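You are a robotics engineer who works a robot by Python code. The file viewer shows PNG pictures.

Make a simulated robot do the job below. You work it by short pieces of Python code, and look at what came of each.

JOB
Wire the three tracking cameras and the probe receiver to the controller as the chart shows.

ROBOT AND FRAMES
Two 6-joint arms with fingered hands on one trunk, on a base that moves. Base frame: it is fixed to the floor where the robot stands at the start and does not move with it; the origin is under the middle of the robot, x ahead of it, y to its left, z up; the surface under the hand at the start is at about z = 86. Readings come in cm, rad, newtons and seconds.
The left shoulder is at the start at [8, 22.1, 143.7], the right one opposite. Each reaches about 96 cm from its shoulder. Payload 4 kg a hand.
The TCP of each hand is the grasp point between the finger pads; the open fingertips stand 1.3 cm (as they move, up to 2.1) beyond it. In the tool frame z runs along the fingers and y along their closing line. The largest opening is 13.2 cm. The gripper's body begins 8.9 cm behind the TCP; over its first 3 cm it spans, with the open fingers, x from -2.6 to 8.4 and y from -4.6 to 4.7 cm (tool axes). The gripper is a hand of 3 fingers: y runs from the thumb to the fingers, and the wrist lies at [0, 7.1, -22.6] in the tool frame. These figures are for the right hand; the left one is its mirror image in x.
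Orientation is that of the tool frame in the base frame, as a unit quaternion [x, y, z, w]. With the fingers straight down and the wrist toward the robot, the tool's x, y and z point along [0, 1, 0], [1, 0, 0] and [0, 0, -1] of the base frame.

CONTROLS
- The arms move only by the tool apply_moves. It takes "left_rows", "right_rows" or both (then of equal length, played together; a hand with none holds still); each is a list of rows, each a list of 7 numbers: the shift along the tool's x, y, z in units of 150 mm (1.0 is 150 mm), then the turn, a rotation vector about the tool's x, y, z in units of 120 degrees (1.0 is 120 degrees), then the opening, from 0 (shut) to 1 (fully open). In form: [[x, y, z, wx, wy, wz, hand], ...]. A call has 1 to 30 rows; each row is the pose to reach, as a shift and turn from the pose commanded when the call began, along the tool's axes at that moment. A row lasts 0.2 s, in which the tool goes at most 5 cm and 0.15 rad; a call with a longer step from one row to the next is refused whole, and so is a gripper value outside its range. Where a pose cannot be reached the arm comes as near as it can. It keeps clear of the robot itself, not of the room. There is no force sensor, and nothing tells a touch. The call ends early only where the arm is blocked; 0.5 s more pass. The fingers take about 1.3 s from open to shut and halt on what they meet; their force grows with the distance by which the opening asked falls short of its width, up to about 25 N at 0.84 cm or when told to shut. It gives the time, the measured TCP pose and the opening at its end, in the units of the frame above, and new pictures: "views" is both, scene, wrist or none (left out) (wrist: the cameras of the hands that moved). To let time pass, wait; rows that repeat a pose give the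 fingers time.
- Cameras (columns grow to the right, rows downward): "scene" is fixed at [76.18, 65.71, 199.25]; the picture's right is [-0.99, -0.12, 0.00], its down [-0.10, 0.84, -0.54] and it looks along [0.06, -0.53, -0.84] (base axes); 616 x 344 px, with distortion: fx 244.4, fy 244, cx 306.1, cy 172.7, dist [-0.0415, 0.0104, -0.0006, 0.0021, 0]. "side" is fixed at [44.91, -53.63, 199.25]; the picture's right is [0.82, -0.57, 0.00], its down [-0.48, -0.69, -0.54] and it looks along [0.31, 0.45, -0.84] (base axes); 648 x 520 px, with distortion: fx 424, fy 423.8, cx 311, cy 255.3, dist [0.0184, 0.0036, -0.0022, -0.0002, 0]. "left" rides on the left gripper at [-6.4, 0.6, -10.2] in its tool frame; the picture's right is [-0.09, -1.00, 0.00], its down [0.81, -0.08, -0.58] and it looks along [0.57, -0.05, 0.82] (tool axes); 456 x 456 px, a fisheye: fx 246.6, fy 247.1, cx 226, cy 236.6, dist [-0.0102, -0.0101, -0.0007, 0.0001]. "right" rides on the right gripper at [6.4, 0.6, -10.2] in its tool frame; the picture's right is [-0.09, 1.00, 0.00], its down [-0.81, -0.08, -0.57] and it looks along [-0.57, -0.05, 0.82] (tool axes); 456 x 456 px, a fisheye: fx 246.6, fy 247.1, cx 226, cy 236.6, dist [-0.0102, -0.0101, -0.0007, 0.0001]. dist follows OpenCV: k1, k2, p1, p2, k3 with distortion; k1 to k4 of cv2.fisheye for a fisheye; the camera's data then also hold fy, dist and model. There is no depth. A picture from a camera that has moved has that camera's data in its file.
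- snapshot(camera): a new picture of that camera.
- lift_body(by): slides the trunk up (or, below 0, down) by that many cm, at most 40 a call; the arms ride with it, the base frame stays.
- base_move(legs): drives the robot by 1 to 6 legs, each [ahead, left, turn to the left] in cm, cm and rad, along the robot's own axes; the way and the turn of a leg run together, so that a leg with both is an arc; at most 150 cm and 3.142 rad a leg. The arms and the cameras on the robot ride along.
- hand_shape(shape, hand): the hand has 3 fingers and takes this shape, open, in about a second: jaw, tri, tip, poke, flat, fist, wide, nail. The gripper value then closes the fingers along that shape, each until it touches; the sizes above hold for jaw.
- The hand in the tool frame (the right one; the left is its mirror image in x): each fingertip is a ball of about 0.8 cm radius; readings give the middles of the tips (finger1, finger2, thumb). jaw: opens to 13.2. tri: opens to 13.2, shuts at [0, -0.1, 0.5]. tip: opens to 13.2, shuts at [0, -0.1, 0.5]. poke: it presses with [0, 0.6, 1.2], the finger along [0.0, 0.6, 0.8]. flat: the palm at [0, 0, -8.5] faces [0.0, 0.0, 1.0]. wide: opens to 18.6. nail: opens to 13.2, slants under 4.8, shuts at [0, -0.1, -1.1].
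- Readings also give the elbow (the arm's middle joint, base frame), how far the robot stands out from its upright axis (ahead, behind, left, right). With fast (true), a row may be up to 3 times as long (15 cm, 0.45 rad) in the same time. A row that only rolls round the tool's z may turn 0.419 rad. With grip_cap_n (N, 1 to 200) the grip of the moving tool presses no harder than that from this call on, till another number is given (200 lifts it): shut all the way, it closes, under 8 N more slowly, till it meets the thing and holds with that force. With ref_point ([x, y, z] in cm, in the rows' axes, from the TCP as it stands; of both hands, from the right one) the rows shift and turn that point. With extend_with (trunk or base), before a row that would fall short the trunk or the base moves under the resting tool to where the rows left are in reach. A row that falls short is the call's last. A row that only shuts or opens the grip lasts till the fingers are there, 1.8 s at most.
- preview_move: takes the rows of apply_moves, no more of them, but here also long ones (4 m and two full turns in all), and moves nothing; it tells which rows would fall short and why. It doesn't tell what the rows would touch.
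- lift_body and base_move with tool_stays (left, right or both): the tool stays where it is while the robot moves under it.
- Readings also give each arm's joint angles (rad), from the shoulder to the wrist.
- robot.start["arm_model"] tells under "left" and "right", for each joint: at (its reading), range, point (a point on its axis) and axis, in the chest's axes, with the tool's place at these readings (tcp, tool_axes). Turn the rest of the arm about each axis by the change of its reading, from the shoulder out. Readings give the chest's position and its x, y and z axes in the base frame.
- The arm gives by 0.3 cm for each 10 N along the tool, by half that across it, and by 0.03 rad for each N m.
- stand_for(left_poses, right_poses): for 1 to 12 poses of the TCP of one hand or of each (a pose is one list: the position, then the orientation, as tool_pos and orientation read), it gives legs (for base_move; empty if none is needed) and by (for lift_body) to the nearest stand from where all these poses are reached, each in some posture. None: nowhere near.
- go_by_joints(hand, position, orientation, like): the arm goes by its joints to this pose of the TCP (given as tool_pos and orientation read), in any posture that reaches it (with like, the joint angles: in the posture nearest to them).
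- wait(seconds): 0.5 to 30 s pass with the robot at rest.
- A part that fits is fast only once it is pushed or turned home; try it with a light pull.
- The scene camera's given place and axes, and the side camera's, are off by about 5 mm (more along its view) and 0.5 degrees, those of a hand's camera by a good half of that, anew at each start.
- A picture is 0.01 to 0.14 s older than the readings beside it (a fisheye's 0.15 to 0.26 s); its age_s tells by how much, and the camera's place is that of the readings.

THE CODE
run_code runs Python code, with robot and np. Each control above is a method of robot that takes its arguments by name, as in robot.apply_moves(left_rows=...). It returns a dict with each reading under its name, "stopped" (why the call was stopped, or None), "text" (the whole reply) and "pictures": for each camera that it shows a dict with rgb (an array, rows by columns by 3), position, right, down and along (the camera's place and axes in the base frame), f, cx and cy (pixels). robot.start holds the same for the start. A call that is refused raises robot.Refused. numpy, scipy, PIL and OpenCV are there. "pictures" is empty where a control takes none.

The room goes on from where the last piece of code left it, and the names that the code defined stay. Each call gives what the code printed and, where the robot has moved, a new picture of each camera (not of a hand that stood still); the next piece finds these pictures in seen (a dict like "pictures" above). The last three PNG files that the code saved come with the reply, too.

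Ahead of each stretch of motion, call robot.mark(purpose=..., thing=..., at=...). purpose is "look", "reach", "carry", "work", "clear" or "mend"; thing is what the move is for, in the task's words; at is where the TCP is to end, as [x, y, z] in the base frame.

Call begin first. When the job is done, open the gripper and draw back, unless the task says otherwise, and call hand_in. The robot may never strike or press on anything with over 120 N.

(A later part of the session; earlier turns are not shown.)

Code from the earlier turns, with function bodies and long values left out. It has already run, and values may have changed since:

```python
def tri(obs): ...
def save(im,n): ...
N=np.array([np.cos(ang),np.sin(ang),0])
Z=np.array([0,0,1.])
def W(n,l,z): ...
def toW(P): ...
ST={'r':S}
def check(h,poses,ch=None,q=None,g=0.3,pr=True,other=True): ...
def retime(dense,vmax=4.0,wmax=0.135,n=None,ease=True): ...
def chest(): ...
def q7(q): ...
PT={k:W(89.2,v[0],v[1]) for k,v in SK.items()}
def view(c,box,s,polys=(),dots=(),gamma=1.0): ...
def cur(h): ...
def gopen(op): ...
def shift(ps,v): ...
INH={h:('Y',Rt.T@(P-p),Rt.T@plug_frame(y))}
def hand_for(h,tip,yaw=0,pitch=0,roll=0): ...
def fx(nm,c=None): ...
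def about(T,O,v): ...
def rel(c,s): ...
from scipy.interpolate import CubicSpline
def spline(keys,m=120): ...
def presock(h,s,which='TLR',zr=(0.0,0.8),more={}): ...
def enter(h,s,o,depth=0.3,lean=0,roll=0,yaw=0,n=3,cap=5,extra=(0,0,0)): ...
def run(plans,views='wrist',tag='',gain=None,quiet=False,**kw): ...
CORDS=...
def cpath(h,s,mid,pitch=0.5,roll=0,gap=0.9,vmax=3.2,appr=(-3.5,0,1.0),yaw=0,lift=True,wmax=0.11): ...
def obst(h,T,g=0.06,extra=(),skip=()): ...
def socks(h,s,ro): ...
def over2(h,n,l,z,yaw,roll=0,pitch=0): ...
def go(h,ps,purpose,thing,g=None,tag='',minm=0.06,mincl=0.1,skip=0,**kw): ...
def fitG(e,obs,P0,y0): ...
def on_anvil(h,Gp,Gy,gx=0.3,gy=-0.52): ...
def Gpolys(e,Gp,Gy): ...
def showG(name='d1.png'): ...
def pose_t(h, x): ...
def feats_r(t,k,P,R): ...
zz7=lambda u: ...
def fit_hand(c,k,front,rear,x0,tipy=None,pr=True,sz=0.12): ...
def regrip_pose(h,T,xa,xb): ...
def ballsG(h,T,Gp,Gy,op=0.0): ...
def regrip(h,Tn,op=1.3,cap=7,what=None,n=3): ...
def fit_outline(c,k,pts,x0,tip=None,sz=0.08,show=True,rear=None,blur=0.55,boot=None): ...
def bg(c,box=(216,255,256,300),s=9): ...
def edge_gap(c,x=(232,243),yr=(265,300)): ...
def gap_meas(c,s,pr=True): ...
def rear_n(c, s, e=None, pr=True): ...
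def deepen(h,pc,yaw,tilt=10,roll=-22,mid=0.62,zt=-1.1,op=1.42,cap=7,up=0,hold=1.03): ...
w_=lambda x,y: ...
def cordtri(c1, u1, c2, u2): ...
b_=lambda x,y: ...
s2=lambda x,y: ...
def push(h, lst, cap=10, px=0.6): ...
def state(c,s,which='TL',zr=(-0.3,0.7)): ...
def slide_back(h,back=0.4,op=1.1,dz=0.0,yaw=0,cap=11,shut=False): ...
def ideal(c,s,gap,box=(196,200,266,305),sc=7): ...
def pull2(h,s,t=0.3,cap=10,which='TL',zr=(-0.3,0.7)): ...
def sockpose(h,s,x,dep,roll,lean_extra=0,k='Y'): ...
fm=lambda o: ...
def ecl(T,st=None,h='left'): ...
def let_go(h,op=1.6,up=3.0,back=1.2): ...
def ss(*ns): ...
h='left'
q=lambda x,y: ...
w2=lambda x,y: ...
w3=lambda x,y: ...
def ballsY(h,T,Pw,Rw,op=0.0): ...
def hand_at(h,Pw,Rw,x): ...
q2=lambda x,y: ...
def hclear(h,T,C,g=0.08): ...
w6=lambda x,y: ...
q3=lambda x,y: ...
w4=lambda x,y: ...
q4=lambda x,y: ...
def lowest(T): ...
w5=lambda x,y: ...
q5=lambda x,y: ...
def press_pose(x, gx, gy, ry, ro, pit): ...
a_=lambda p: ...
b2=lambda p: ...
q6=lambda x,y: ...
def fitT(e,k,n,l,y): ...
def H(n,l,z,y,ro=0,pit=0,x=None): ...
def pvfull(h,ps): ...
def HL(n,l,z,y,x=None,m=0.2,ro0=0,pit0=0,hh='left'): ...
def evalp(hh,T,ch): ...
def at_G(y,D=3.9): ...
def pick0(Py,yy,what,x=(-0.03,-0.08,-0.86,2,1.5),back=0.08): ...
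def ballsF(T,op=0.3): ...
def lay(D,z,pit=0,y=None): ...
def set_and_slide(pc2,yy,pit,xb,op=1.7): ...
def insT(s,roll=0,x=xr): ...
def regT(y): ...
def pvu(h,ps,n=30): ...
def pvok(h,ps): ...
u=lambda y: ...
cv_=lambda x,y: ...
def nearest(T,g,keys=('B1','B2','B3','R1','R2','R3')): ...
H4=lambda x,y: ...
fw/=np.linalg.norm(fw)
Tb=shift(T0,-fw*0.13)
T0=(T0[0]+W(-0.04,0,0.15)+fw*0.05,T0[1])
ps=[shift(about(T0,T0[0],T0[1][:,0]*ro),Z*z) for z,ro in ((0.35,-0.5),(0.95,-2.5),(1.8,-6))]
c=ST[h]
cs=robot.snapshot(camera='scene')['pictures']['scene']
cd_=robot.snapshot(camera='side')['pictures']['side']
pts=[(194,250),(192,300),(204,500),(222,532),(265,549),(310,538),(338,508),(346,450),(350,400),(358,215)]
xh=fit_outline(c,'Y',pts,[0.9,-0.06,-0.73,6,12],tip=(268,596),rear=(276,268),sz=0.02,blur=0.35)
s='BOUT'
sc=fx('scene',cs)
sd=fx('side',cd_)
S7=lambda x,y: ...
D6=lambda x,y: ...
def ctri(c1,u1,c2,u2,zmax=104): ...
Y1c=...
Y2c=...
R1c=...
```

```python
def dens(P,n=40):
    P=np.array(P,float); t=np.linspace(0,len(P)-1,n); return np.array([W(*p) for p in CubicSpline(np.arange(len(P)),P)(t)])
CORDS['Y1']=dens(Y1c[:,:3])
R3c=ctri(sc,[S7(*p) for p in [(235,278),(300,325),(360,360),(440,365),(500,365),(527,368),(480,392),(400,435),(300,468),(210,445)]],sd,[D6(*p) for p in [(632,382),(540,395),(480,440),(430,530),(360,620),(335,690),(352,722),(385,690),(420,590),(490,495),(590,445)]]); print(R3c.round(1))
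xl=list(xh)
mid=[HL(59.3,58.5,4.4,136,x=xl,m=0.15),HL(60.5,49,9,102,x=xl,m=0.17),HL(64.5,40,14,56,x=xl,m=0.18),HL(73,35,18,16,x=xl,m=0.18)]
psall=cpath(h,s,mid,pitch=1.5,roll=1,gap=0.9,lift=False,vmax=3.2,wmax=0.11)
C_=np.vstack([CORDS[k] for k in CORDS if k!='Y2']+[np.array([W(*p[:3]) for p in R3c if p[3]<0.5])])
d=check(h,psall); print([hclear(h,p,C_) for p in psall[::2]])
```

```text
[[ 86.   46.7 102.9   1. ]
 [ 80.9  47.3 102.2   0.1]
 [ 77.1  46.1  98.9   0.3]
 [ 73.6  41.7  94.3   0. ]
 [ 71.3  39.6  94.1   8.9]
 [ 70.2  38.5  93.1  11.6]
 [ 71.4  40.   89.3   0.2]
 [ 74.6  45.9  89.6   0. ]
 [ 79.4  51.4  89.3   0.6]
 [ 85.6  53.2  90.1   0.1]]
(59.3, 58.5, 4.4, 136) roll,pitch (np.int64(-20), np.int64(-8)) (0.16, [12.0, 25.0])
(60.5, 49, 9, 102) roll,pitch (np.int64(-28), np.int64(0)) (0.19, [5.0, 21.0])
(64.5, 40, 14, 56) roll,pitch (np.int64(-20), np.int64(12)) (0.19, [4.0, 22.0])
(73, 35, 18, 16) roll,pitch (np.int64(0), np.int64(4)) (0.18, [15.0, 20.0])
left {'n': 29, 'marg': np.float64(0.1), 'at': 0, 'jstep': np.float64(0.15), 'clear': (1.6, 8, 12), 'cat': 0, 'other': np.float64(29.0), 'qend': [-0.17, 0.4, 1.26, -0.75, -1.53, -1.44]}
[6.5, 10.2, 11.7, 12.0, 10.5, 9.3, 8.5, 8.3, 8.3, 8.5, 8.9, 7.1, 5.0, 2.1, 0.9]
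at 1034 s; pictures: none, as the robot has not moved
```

```python
ps=retime(spline([cur(h)]+mid[:3]),3.0,0.11)
c0=ST[h]; r=go(h,ps,'carry','yellow sync plug to B OUT',tag='carry',grip_cap_n=6); c=ST[h]
save(np.hstack([view(x_,(196,200,266,305),7,gamma=0.6) for x_ in (c0,c)]),'d1.png')
cs=robot.snapshot(camera='scene')['pictures']['scene']; cd_=robot.snapshot(camera='side')['pictures']['side']
save(view(cs,(240,140,360,280),6),'d2.png'); save(view(cd_,(225,135,365,275),6),'d3.png')
```

```text
left {'n': 18, 'marg': np.float64(0.1), 'at': 0, 'jstep': np.float64(0.15), 'clear': (1.8, 8, 12), 'cat': 0, 'other': np.float64(29.5), 'qend': [-0.12, -0.19, 1.89, -0.55, -1.82, -0.53]}
preview: every row is in reach
left W [64.2  38.99 98.99] err [-0.18 -0.21  0.02] [-0.1 -0.2  0.1] open 0.65 [[-1.21, 1.06, -1.07], [1.17, 1.05, -1.07], [0.02, -1.18, -1.31]] t 1038.0
at 1039 s; pictures: scene, left, side, d1.png, d2.png, d3.png
```

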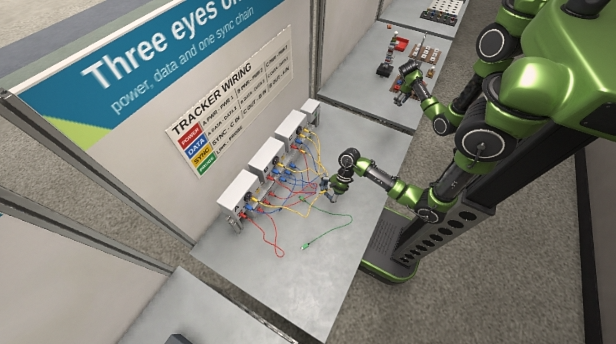

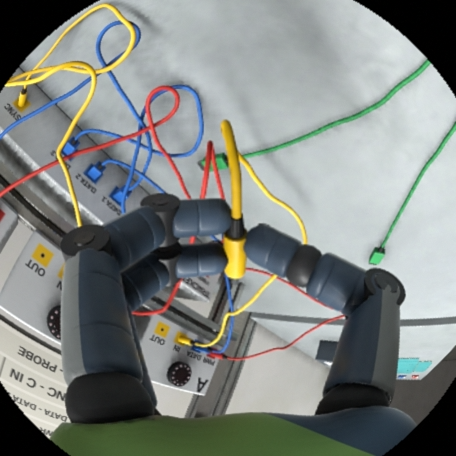

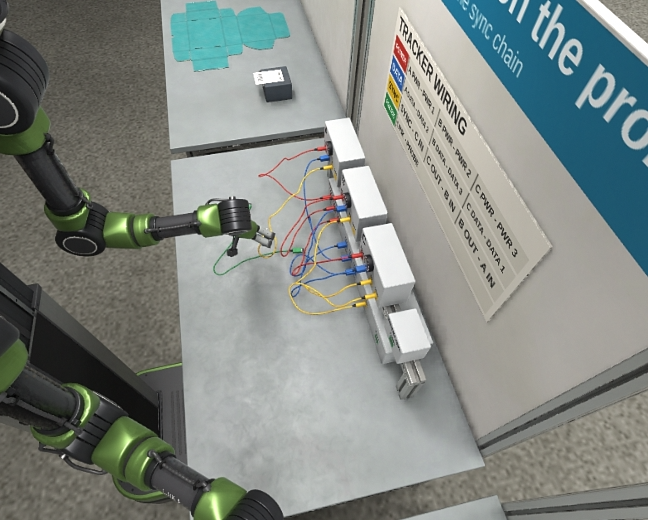

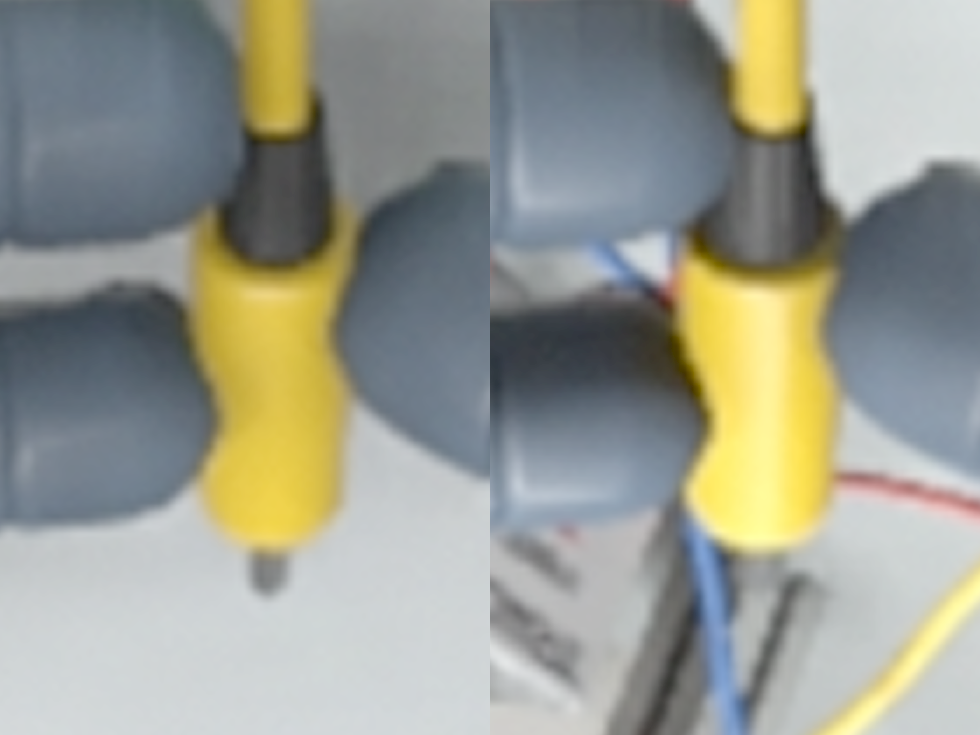

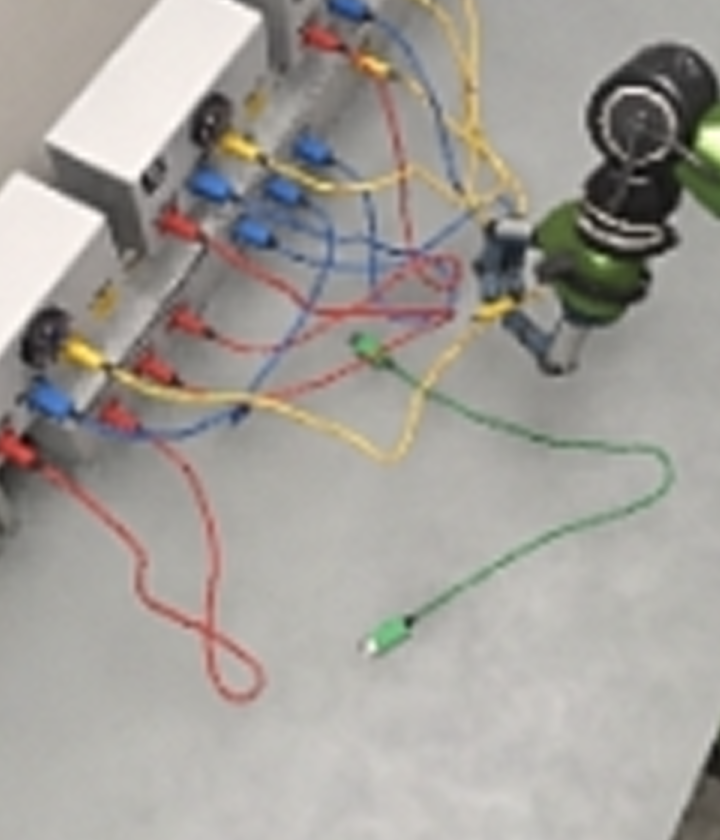

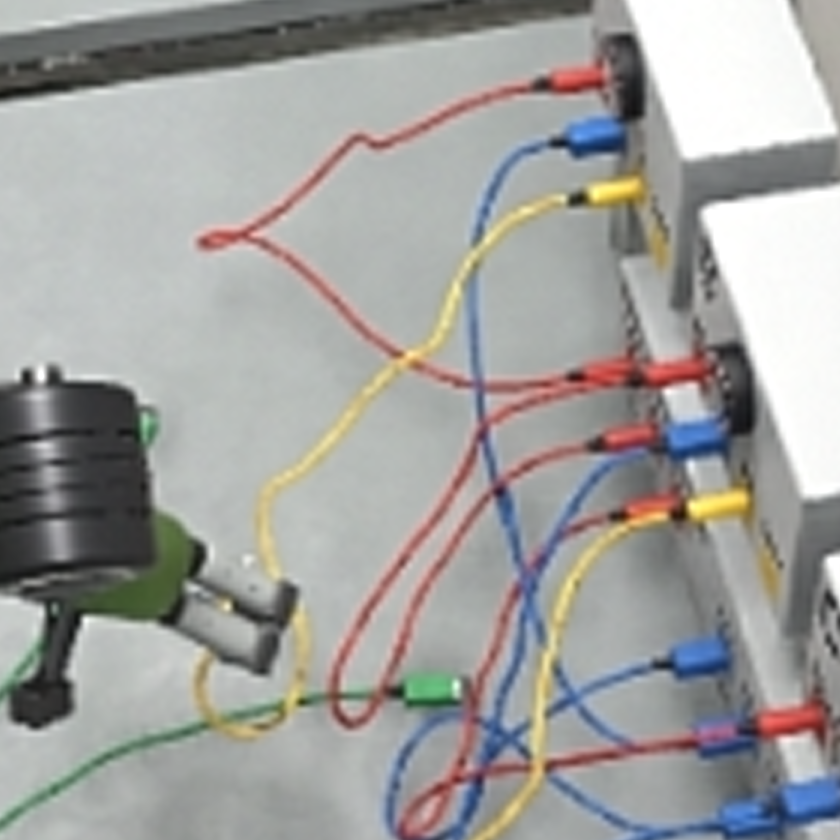

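```python
ps=cpath(h,s,mid[3:],pitch=1.5,roll=1,gap=0.9,lift=False,vmax=2.6,wmax=0.11)
r=go(h,ps,'carry','yellow sync plug to B OUT',tag='carry',grip_cap_n=6)
if r: c=presock(h,s); save(view(c,(196,200,266,305),7,gamma=0.6),'d2.png')
```

```text
left {'n': 15, 'marg': np.float64(0.14), 'at': 4, 'jstep': np.float64(0.1), 'clear': (2.0, 5, 15), 'cat': 14, 'other': np.float64(29.1), 'qend': [-0.17, 0.41, 1.25, -0.75, -1.52, -1.44]}
preview: every row is in reach
left W [ 84.68  34.13 101.8 ] err [-0.21  0.06 -0.16] [ 0. -0.  0.] open 0.65 [[-1.2, 1.0, -1.12], [1.17, 1.05, -1.07], [0.02, -1.18, -1.31]] t 1045.1
loc-cmd [-0.06 -0.08 -0.12] loc-meas [ 0.05 -0.11 -0.04] res {'T': -0.0, 'L': 0.01, 'R': 0.01}
tip-socket [-1.01  0.   -0.12] yaw 0.0 pitch 1.5 roll 1.0 lean 12.5
at 1046 s; pictures: scene, left, side, d1.png, d2.png
```

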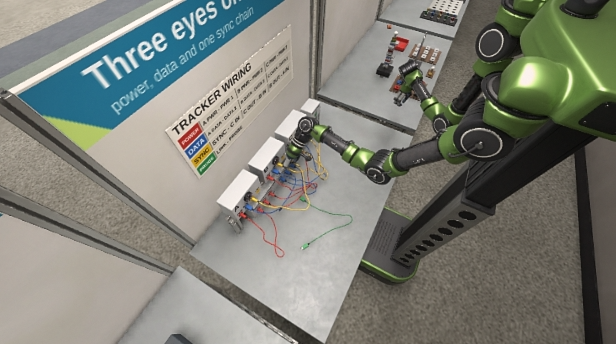

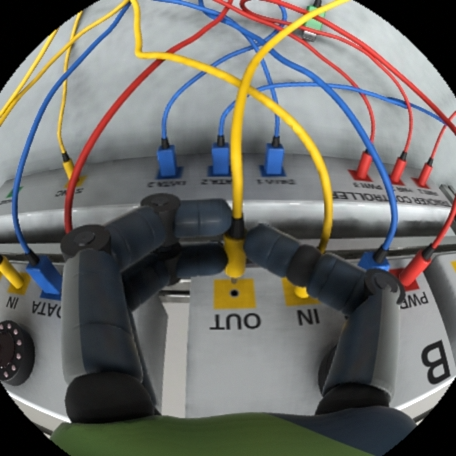

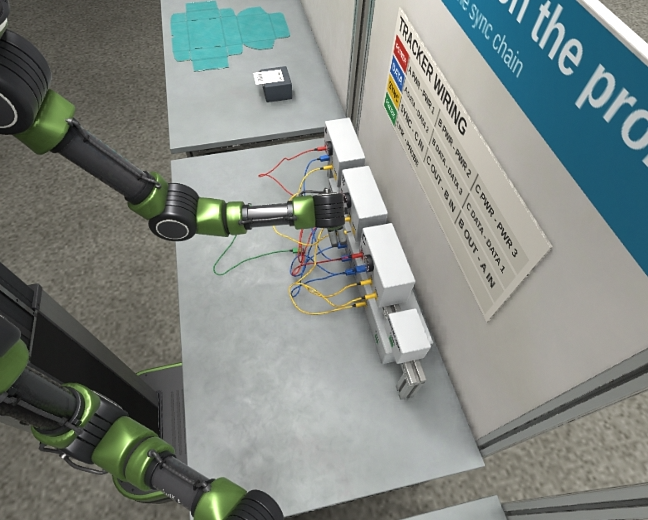

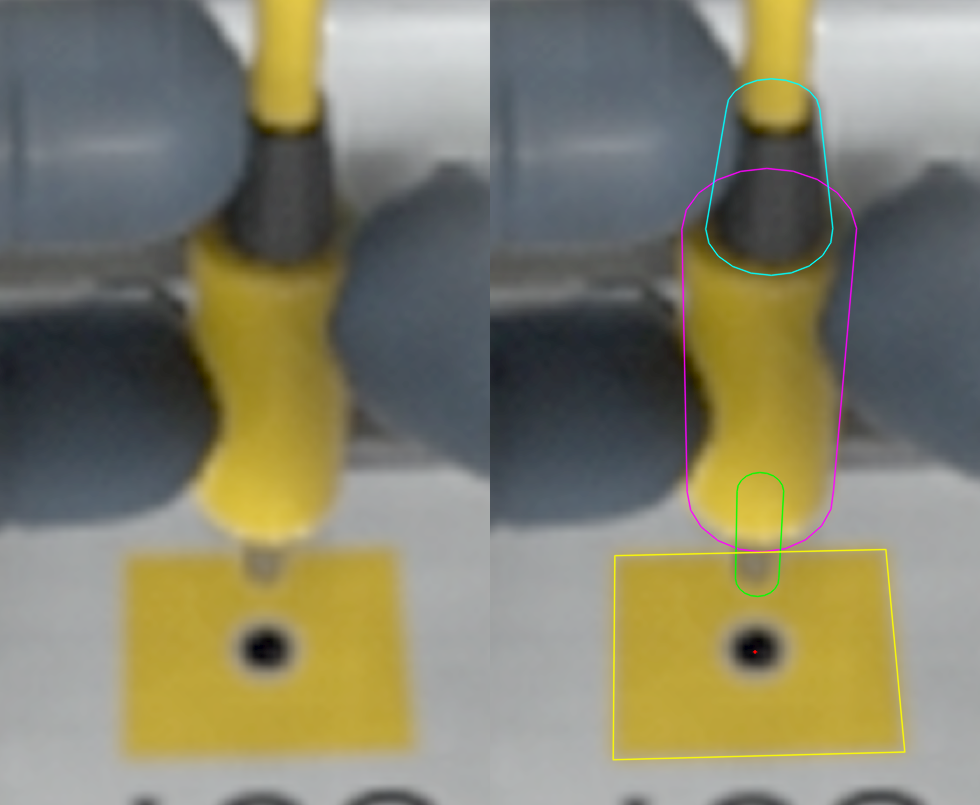

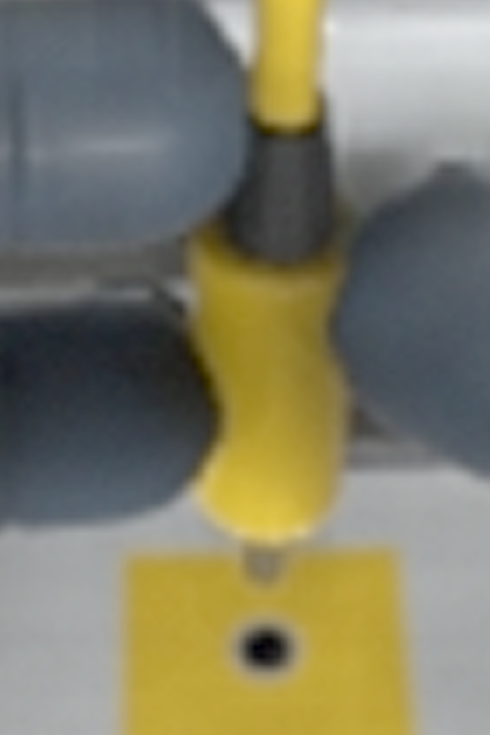

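```python
pts=[(190,250),(192,300),(198,495),(218,528),(262,544),(307,533),(335,503),(345,445),(349,395),(356,212)]
xh=fit_outline(c,'Y',pts,[0.9,-0.06,-0.73,6,12],tip=(264,588),rear=(280,265),sz=0.02,blur=0.35); INH[h]=('Y',*pose_t(h,xh)); o=rel(c,s)
```

```text
in hand: mid 1.03 y -0.13 z -0.71 yaw 5.1 tilt 11.8 res [ 0.3  0.5  0.8  0.3  0.2  0.4  0.5  0.2  0.4  0.6 -0.1 -0.8 -0.   0.
  0.3 -0. ]
tip-socket [-1.05 -0.03 -0.16] yaw -0.3 pitch 0.7 roll 1.1 lean 12.5
at 1046 s; pictures: d2.png
```

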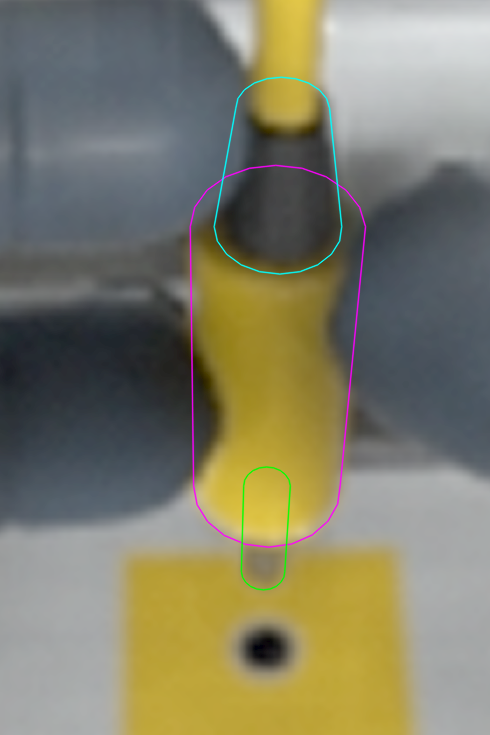

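```python
c=enter(h,s,o,depth=0.25,lean=0.4,yaw=0.2,cap=7,extra=(0,0.0,0.02)); state(c,s)
save(np.hstack([view(c,(196,200,266,305),7,gamma=0.5),ideal(c,s,1.0)]),'d2.png')
```

```text
clear (0.9, 5, 15, 0.5)
left W [ 86.02  34.07 102.01] err [-0.08 -0.05 -0.03] [ 0.4  0.1 -0.2] open 0.62 [[-1.2, 1.0, -1.12], [1.17, 1.05, -1.07], [0.02, -1.18, -1.31]] t 1046.9
loc-cmd [-0.2  -0.06 -0.17] loc-meas [-0.12 -0.   -0.14] res {'T': 0.01, 'L': -0.0}
BOUT plate edge 1.00 (1.00) body 0.07 slope 0.61 -> gap 0.74
tip-socket [ 0.11  0.01 -0.04] yaw -0.3 pitch 0.9 roll 1.4 lean 12.7
{'tip': 1.73, 'face': 2.13, 'lens': 1.55, 'BIN': 0.83}
pinch off axis [ 0.02 -0.09]
at 1047 s; pictures: scene, left, side, d1.png, d2.png
```

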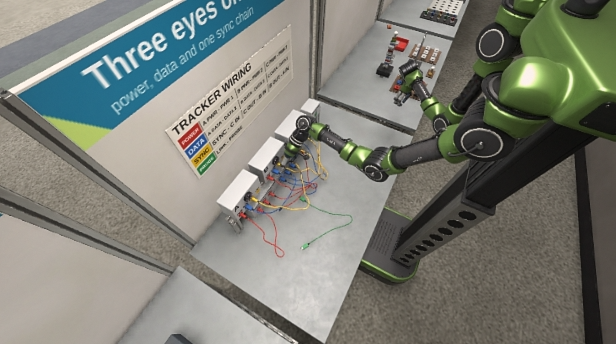

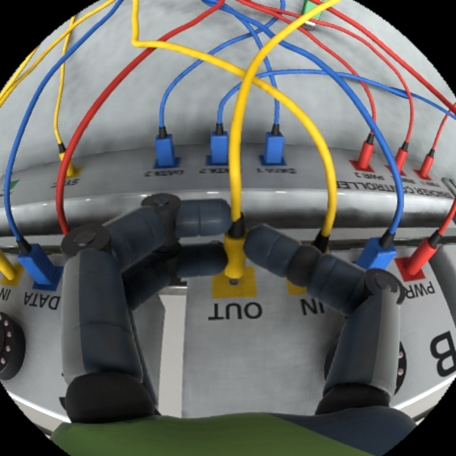

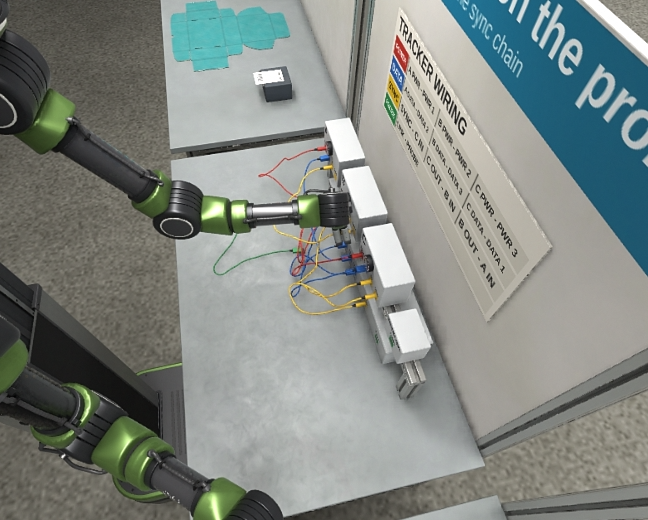

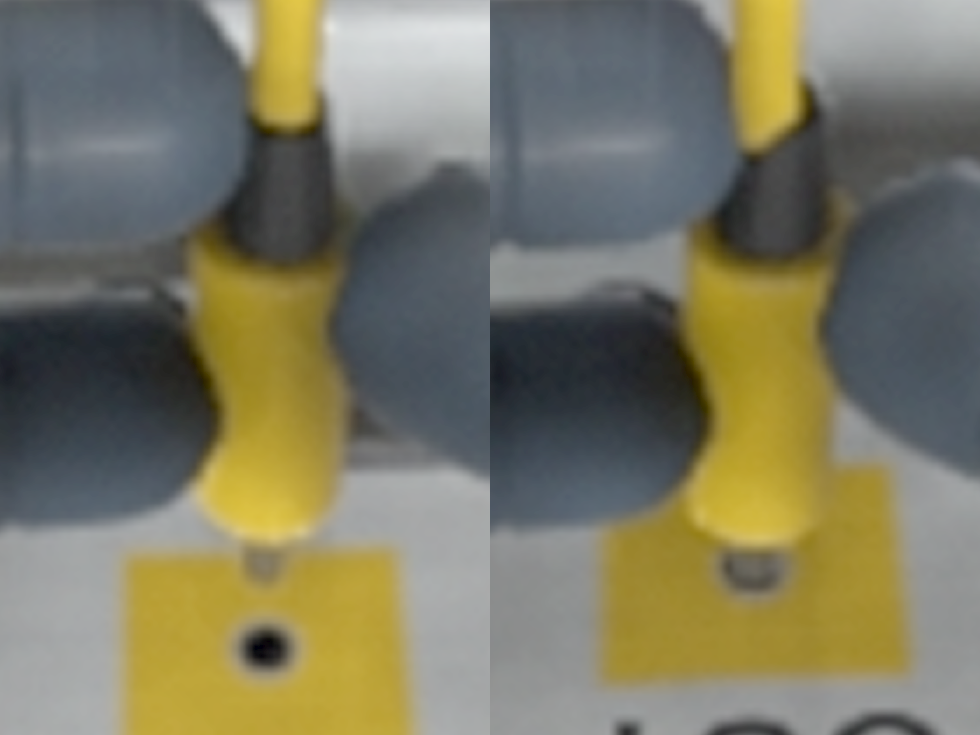

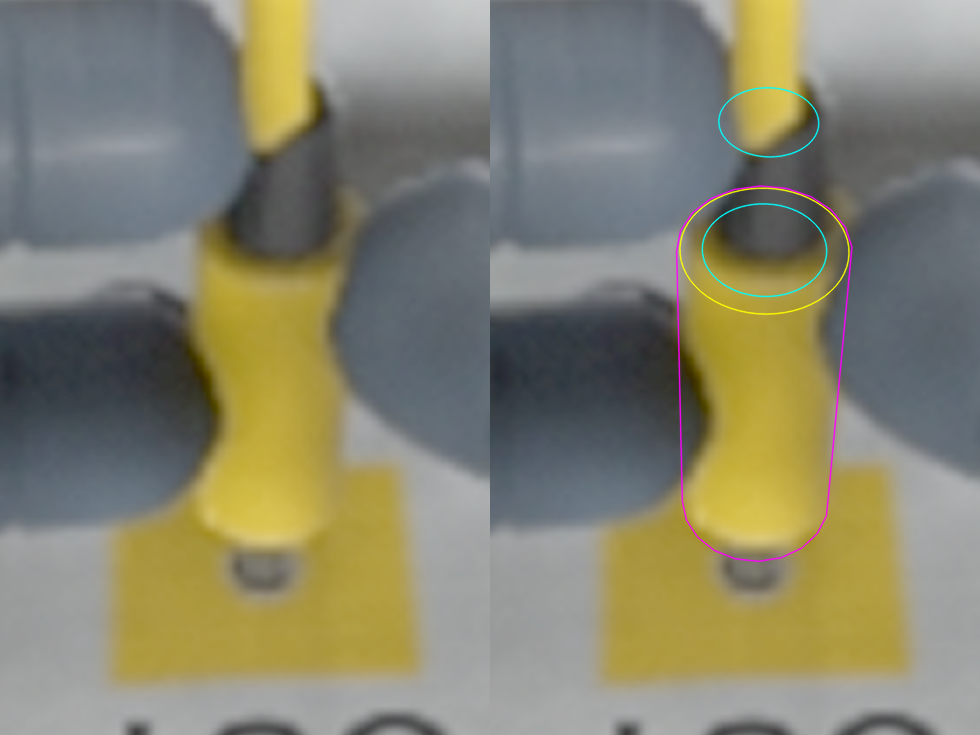

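```python
robot.mark(purpose='work',thing='yellow sync plug into B OUT',at=(cur(h)[0]+W(1.0,0,0.2)).tolist())
c=push(h,[((0.42,-0.01,0.14),0.5,2),((0.6,0,0.05),0.9,3)],cap=10); state(c,s,zr=(0.3,0.8))
save(np.hstack([view(c,(196,200,266,305),7,gamma=0.5),ideal(c,s,0.4)]),'d2.png')
```

```text
left W [ 86.7   34.16 102.17] err [-0.45  0.05 -0.05] [ 0.1  0.2 -0. ] open 0.53 [[-1.2, 1.0, -1.12], [1.17, 1.05, -1.07], [0.02, -1.18, -1.31]] t 1048.1
loc-cmd [-0.52 -0.05 -0.14] loc-meas [-0.07 -0.1  -0.1 ] res {'T': 0.0, 'L': 0.0}
BOUT plate edge 1.00 (1.00) body 0.26 slope 0.65 -> gap 0.42
tip-socket [0.82 0.01 0.25] yaw -0.2 pitch 2.2 roll 1.1 lean 14.0
{'tip': 1.02, 'face': 1.46, 'lens': 0.92, 'BIN': 0.77}
pinch off axis [0.02 0.13]
at 1048 s; pictures: scene, left, side, d1.png, d2.png
```

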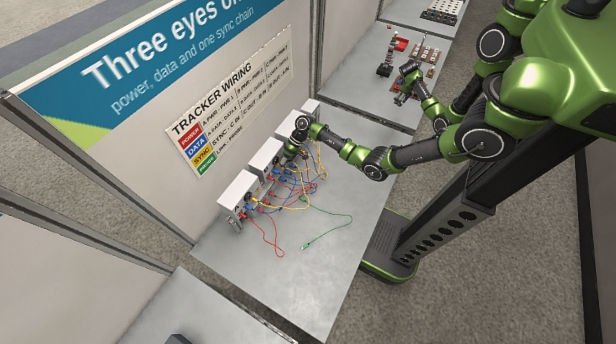

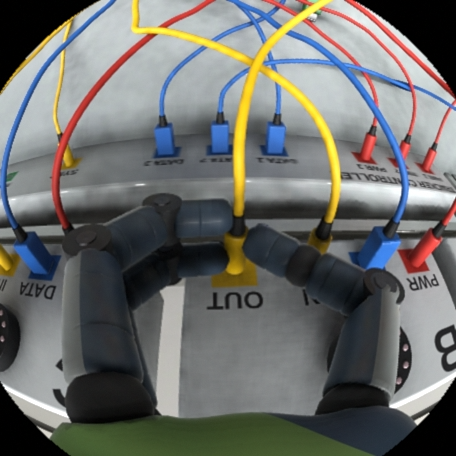

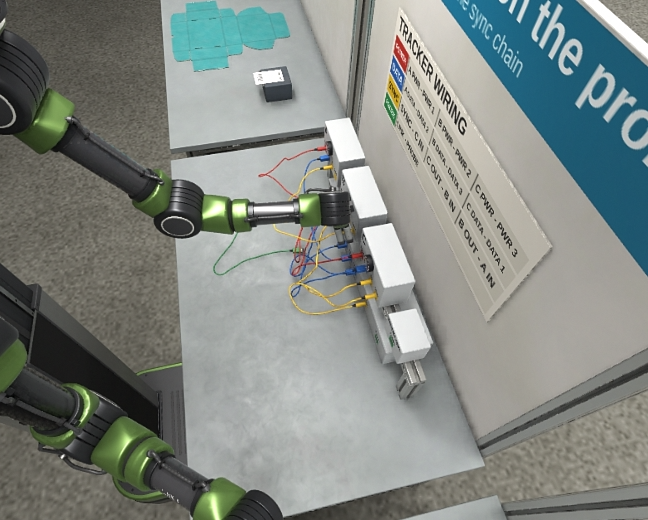

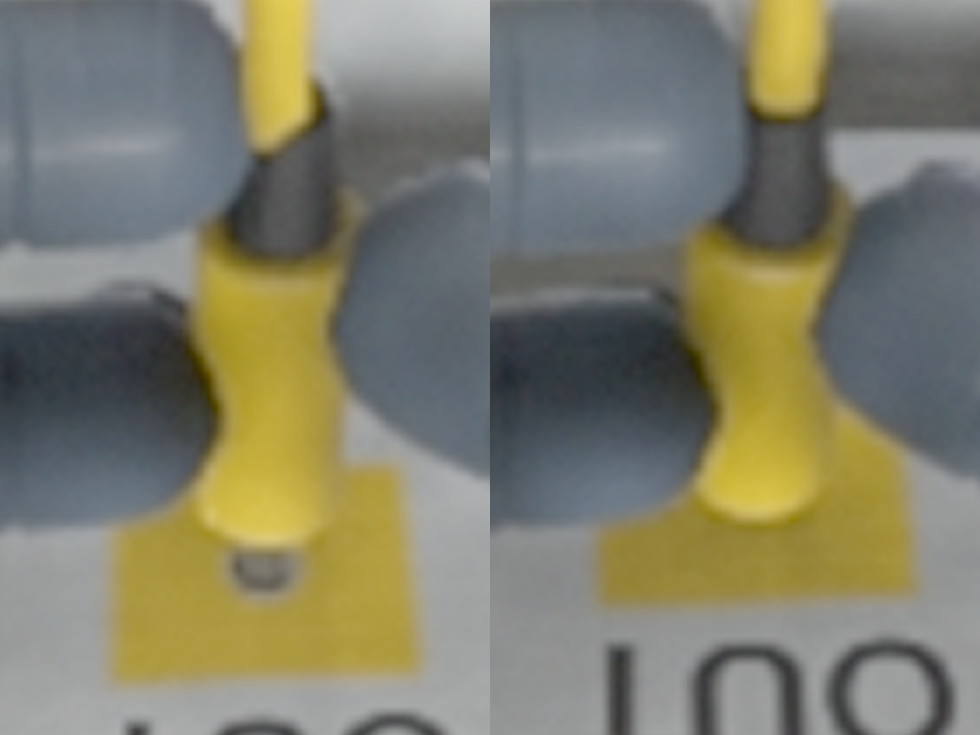

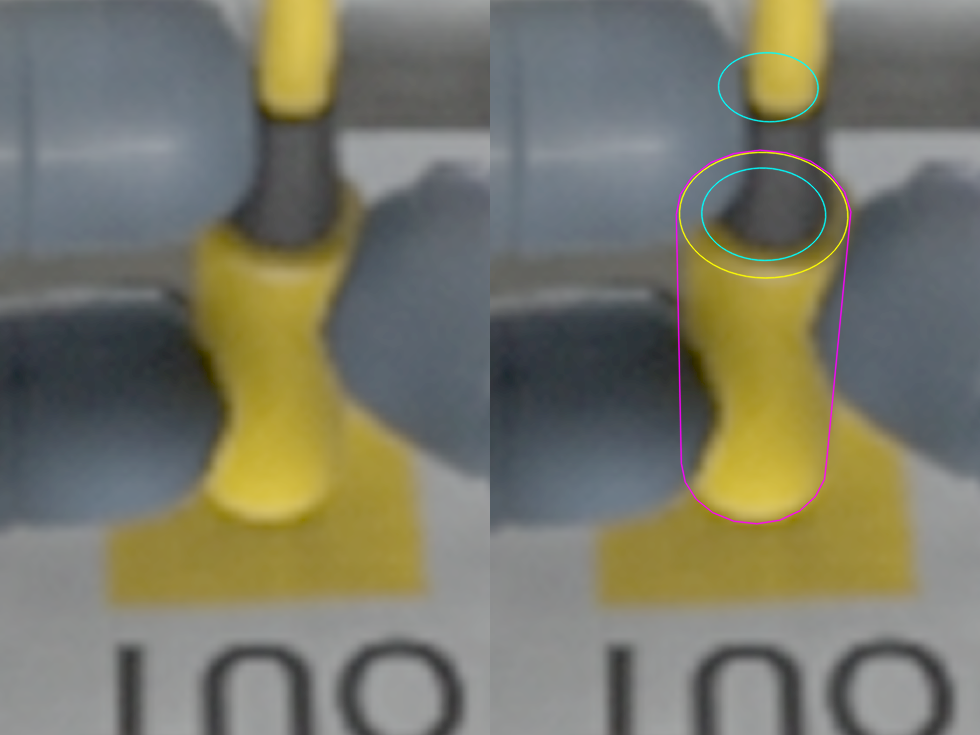

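```python
c=push(h,[((0.68,-0.04,-0.02),0.3,4)],cap=10); state(c,s,zr=(0.55,0.85))
save(np.hstack([view(c,(196,200,266,305),7,gamma=0.5),ideal(c,s,0.0)]),'d2.png')
```

```text
left W [ 87.35  34.13 102.14] err [-0.48  0.06 -0.05] [ 0.1  0.4 -0.1] open 0.57 [[-1.2, 1.0, -1.12], [1.2, 0.89, -1.07], [0.0, -1.06, -1.31]] t 1049.3
loc-cmd [-0.56 -0.02 -0.15] loc-meas [-0.07 -0.08 -0.1 ] res {'T': 0.0, 'L': 0.0}
BOUT plate edge 1.00 (1.00) body 0.53 slope 0.68 -> gap -0.00
tip-socket [1.47 0.   0.23] yaw -0.2 pitch 2.4 roll 1.0 lean 14.2
{'tip': 0.38, 'face': 0.88, 'lens': 0.28, 'BIN': 0.73}
pinch off axis [0.01 0.1 ]
at 1049 s; pictures: scene, left, side, d1.png, d2.png
```

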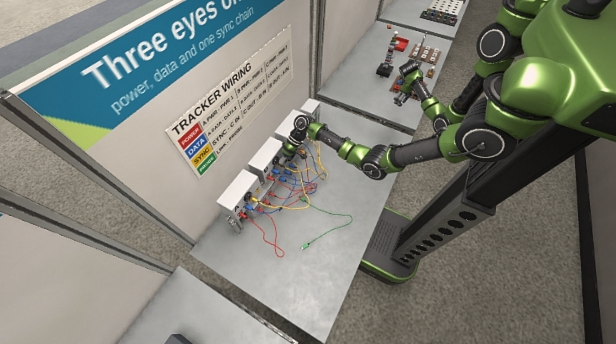

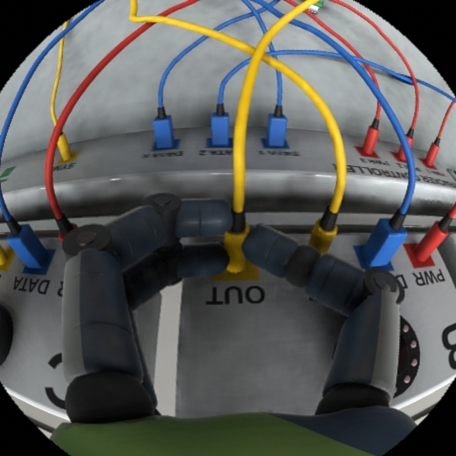

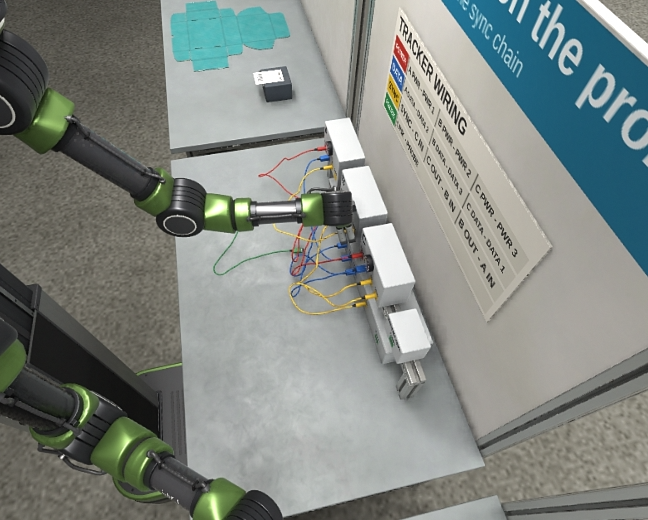

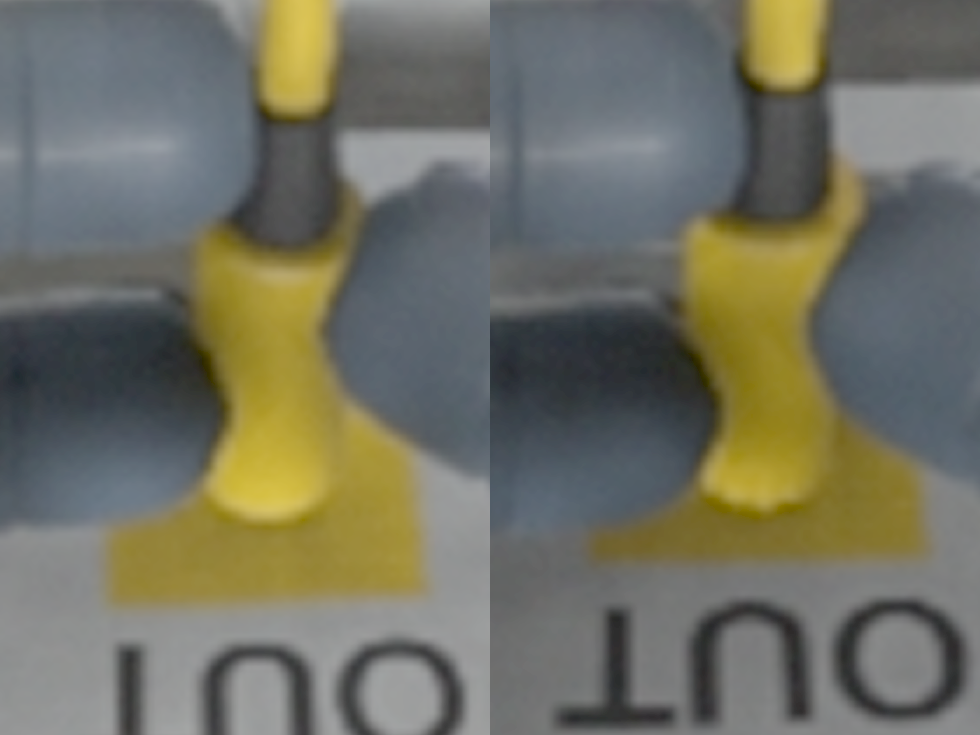

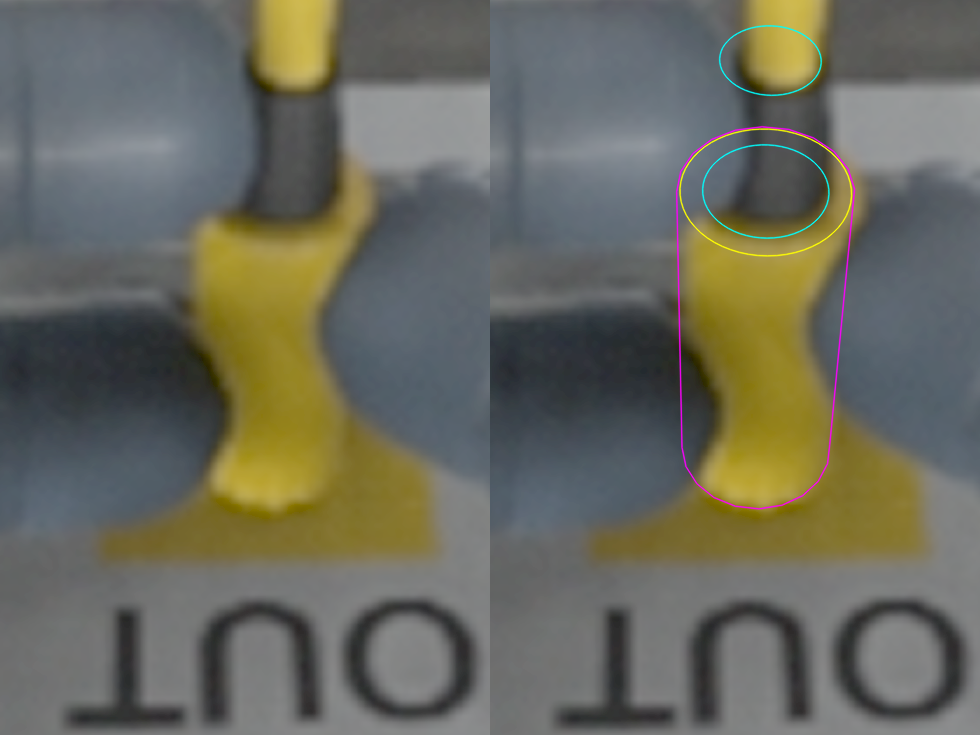

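```python
c=push(h,[((0.17,-0.02,-0.06),0.7,3)],cap=11); state(c,s,which='TL',zr=(0.6,0.85))
```

```text
left W [ 87.44  34.14 102.11] err [-0.58  0.09 -0.02] [0.3 0.3 0. ] open 0.56 [[-1.2, 1.0, -1.12], [1.2, 0.89, -1.07], [0.0, -1.06, -1.31]] t 1050.2
loc-cmd [-0.63 -0.03 -0.1 ] loc-meas [-0.05 -0.12 -0.08] res {'T': 0.0, 'L': 0.0}
BOUT plate edge 0.99 (1.00) body 0.54 slope 0.67 -> gap -0.04
tip-socket [ 1.56 -0.03  0.26] yaw -0.2 pitch 3.2 roll 1.1 lean 15.0
{'tip': 0.28, 'face': 0.83, 'lens': 0.25, 'BIN': 0.73}
pinch off axis [-0.02  0.09]
at 1050 s; pictures: scene, side, d1.png
```

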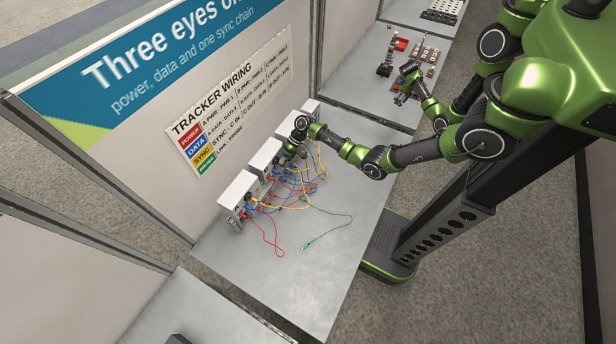

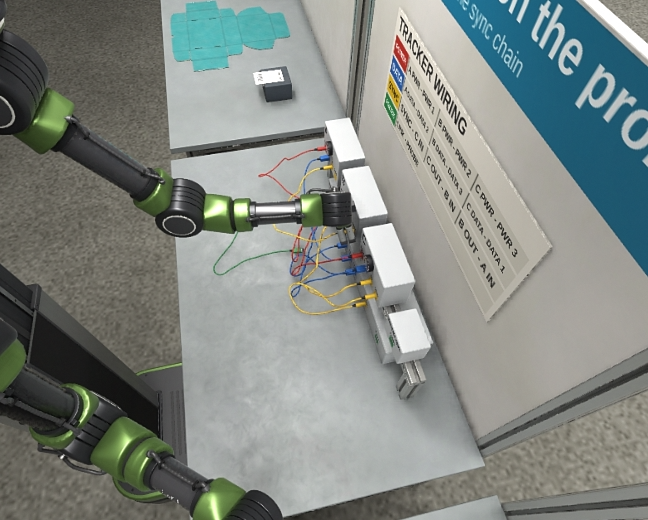

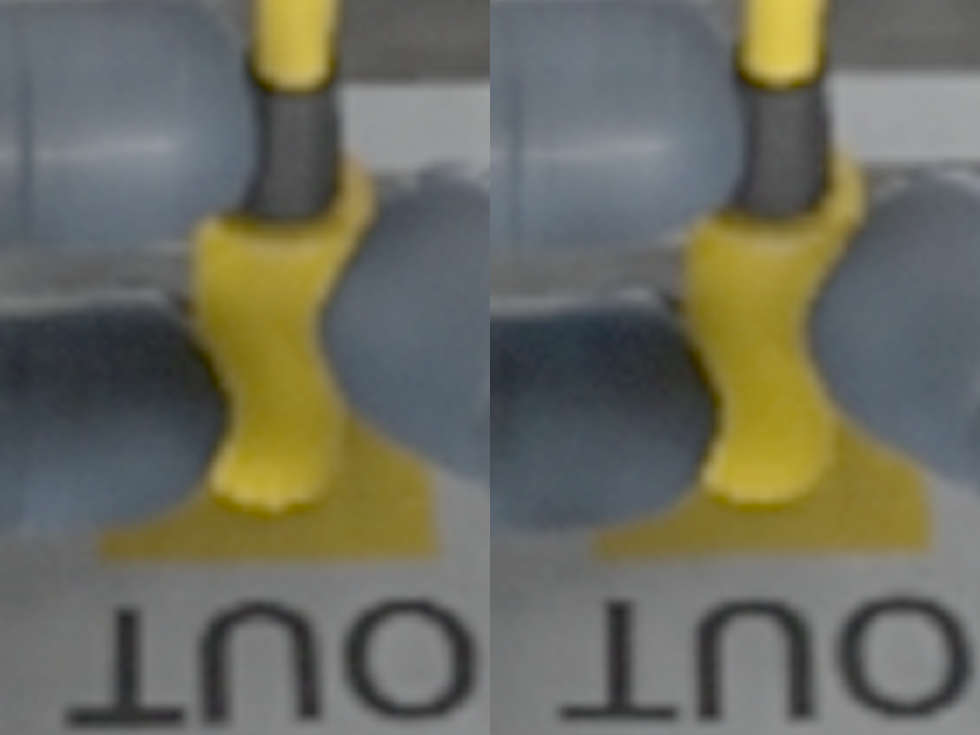

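```python
c=pull2(h,s,t=0.36,zr=(0.6,0.85))
```

```text
left W [ 87.3   34.06 102.21] err [ 0.23 -0.01  0.15] [ 0.3  0.  -0. ] open 0.58 [[-1.2, 1.0, -1.12], [1.2, 0.89, -1.07], [0.0, -1.06, -1.31]] t 1051.3
loc-cmd [ 0.14 -0.09  0.04] loc-meas [-0.09 -0.08 -0.11] res {'T': 0.0, 'L': 0.0}
BOUT plate edge 1.02 (1.00) body 0.54 slope 0.66 -> gap 0.00
at 1051 s; pictures: scene, side, d1.png
```

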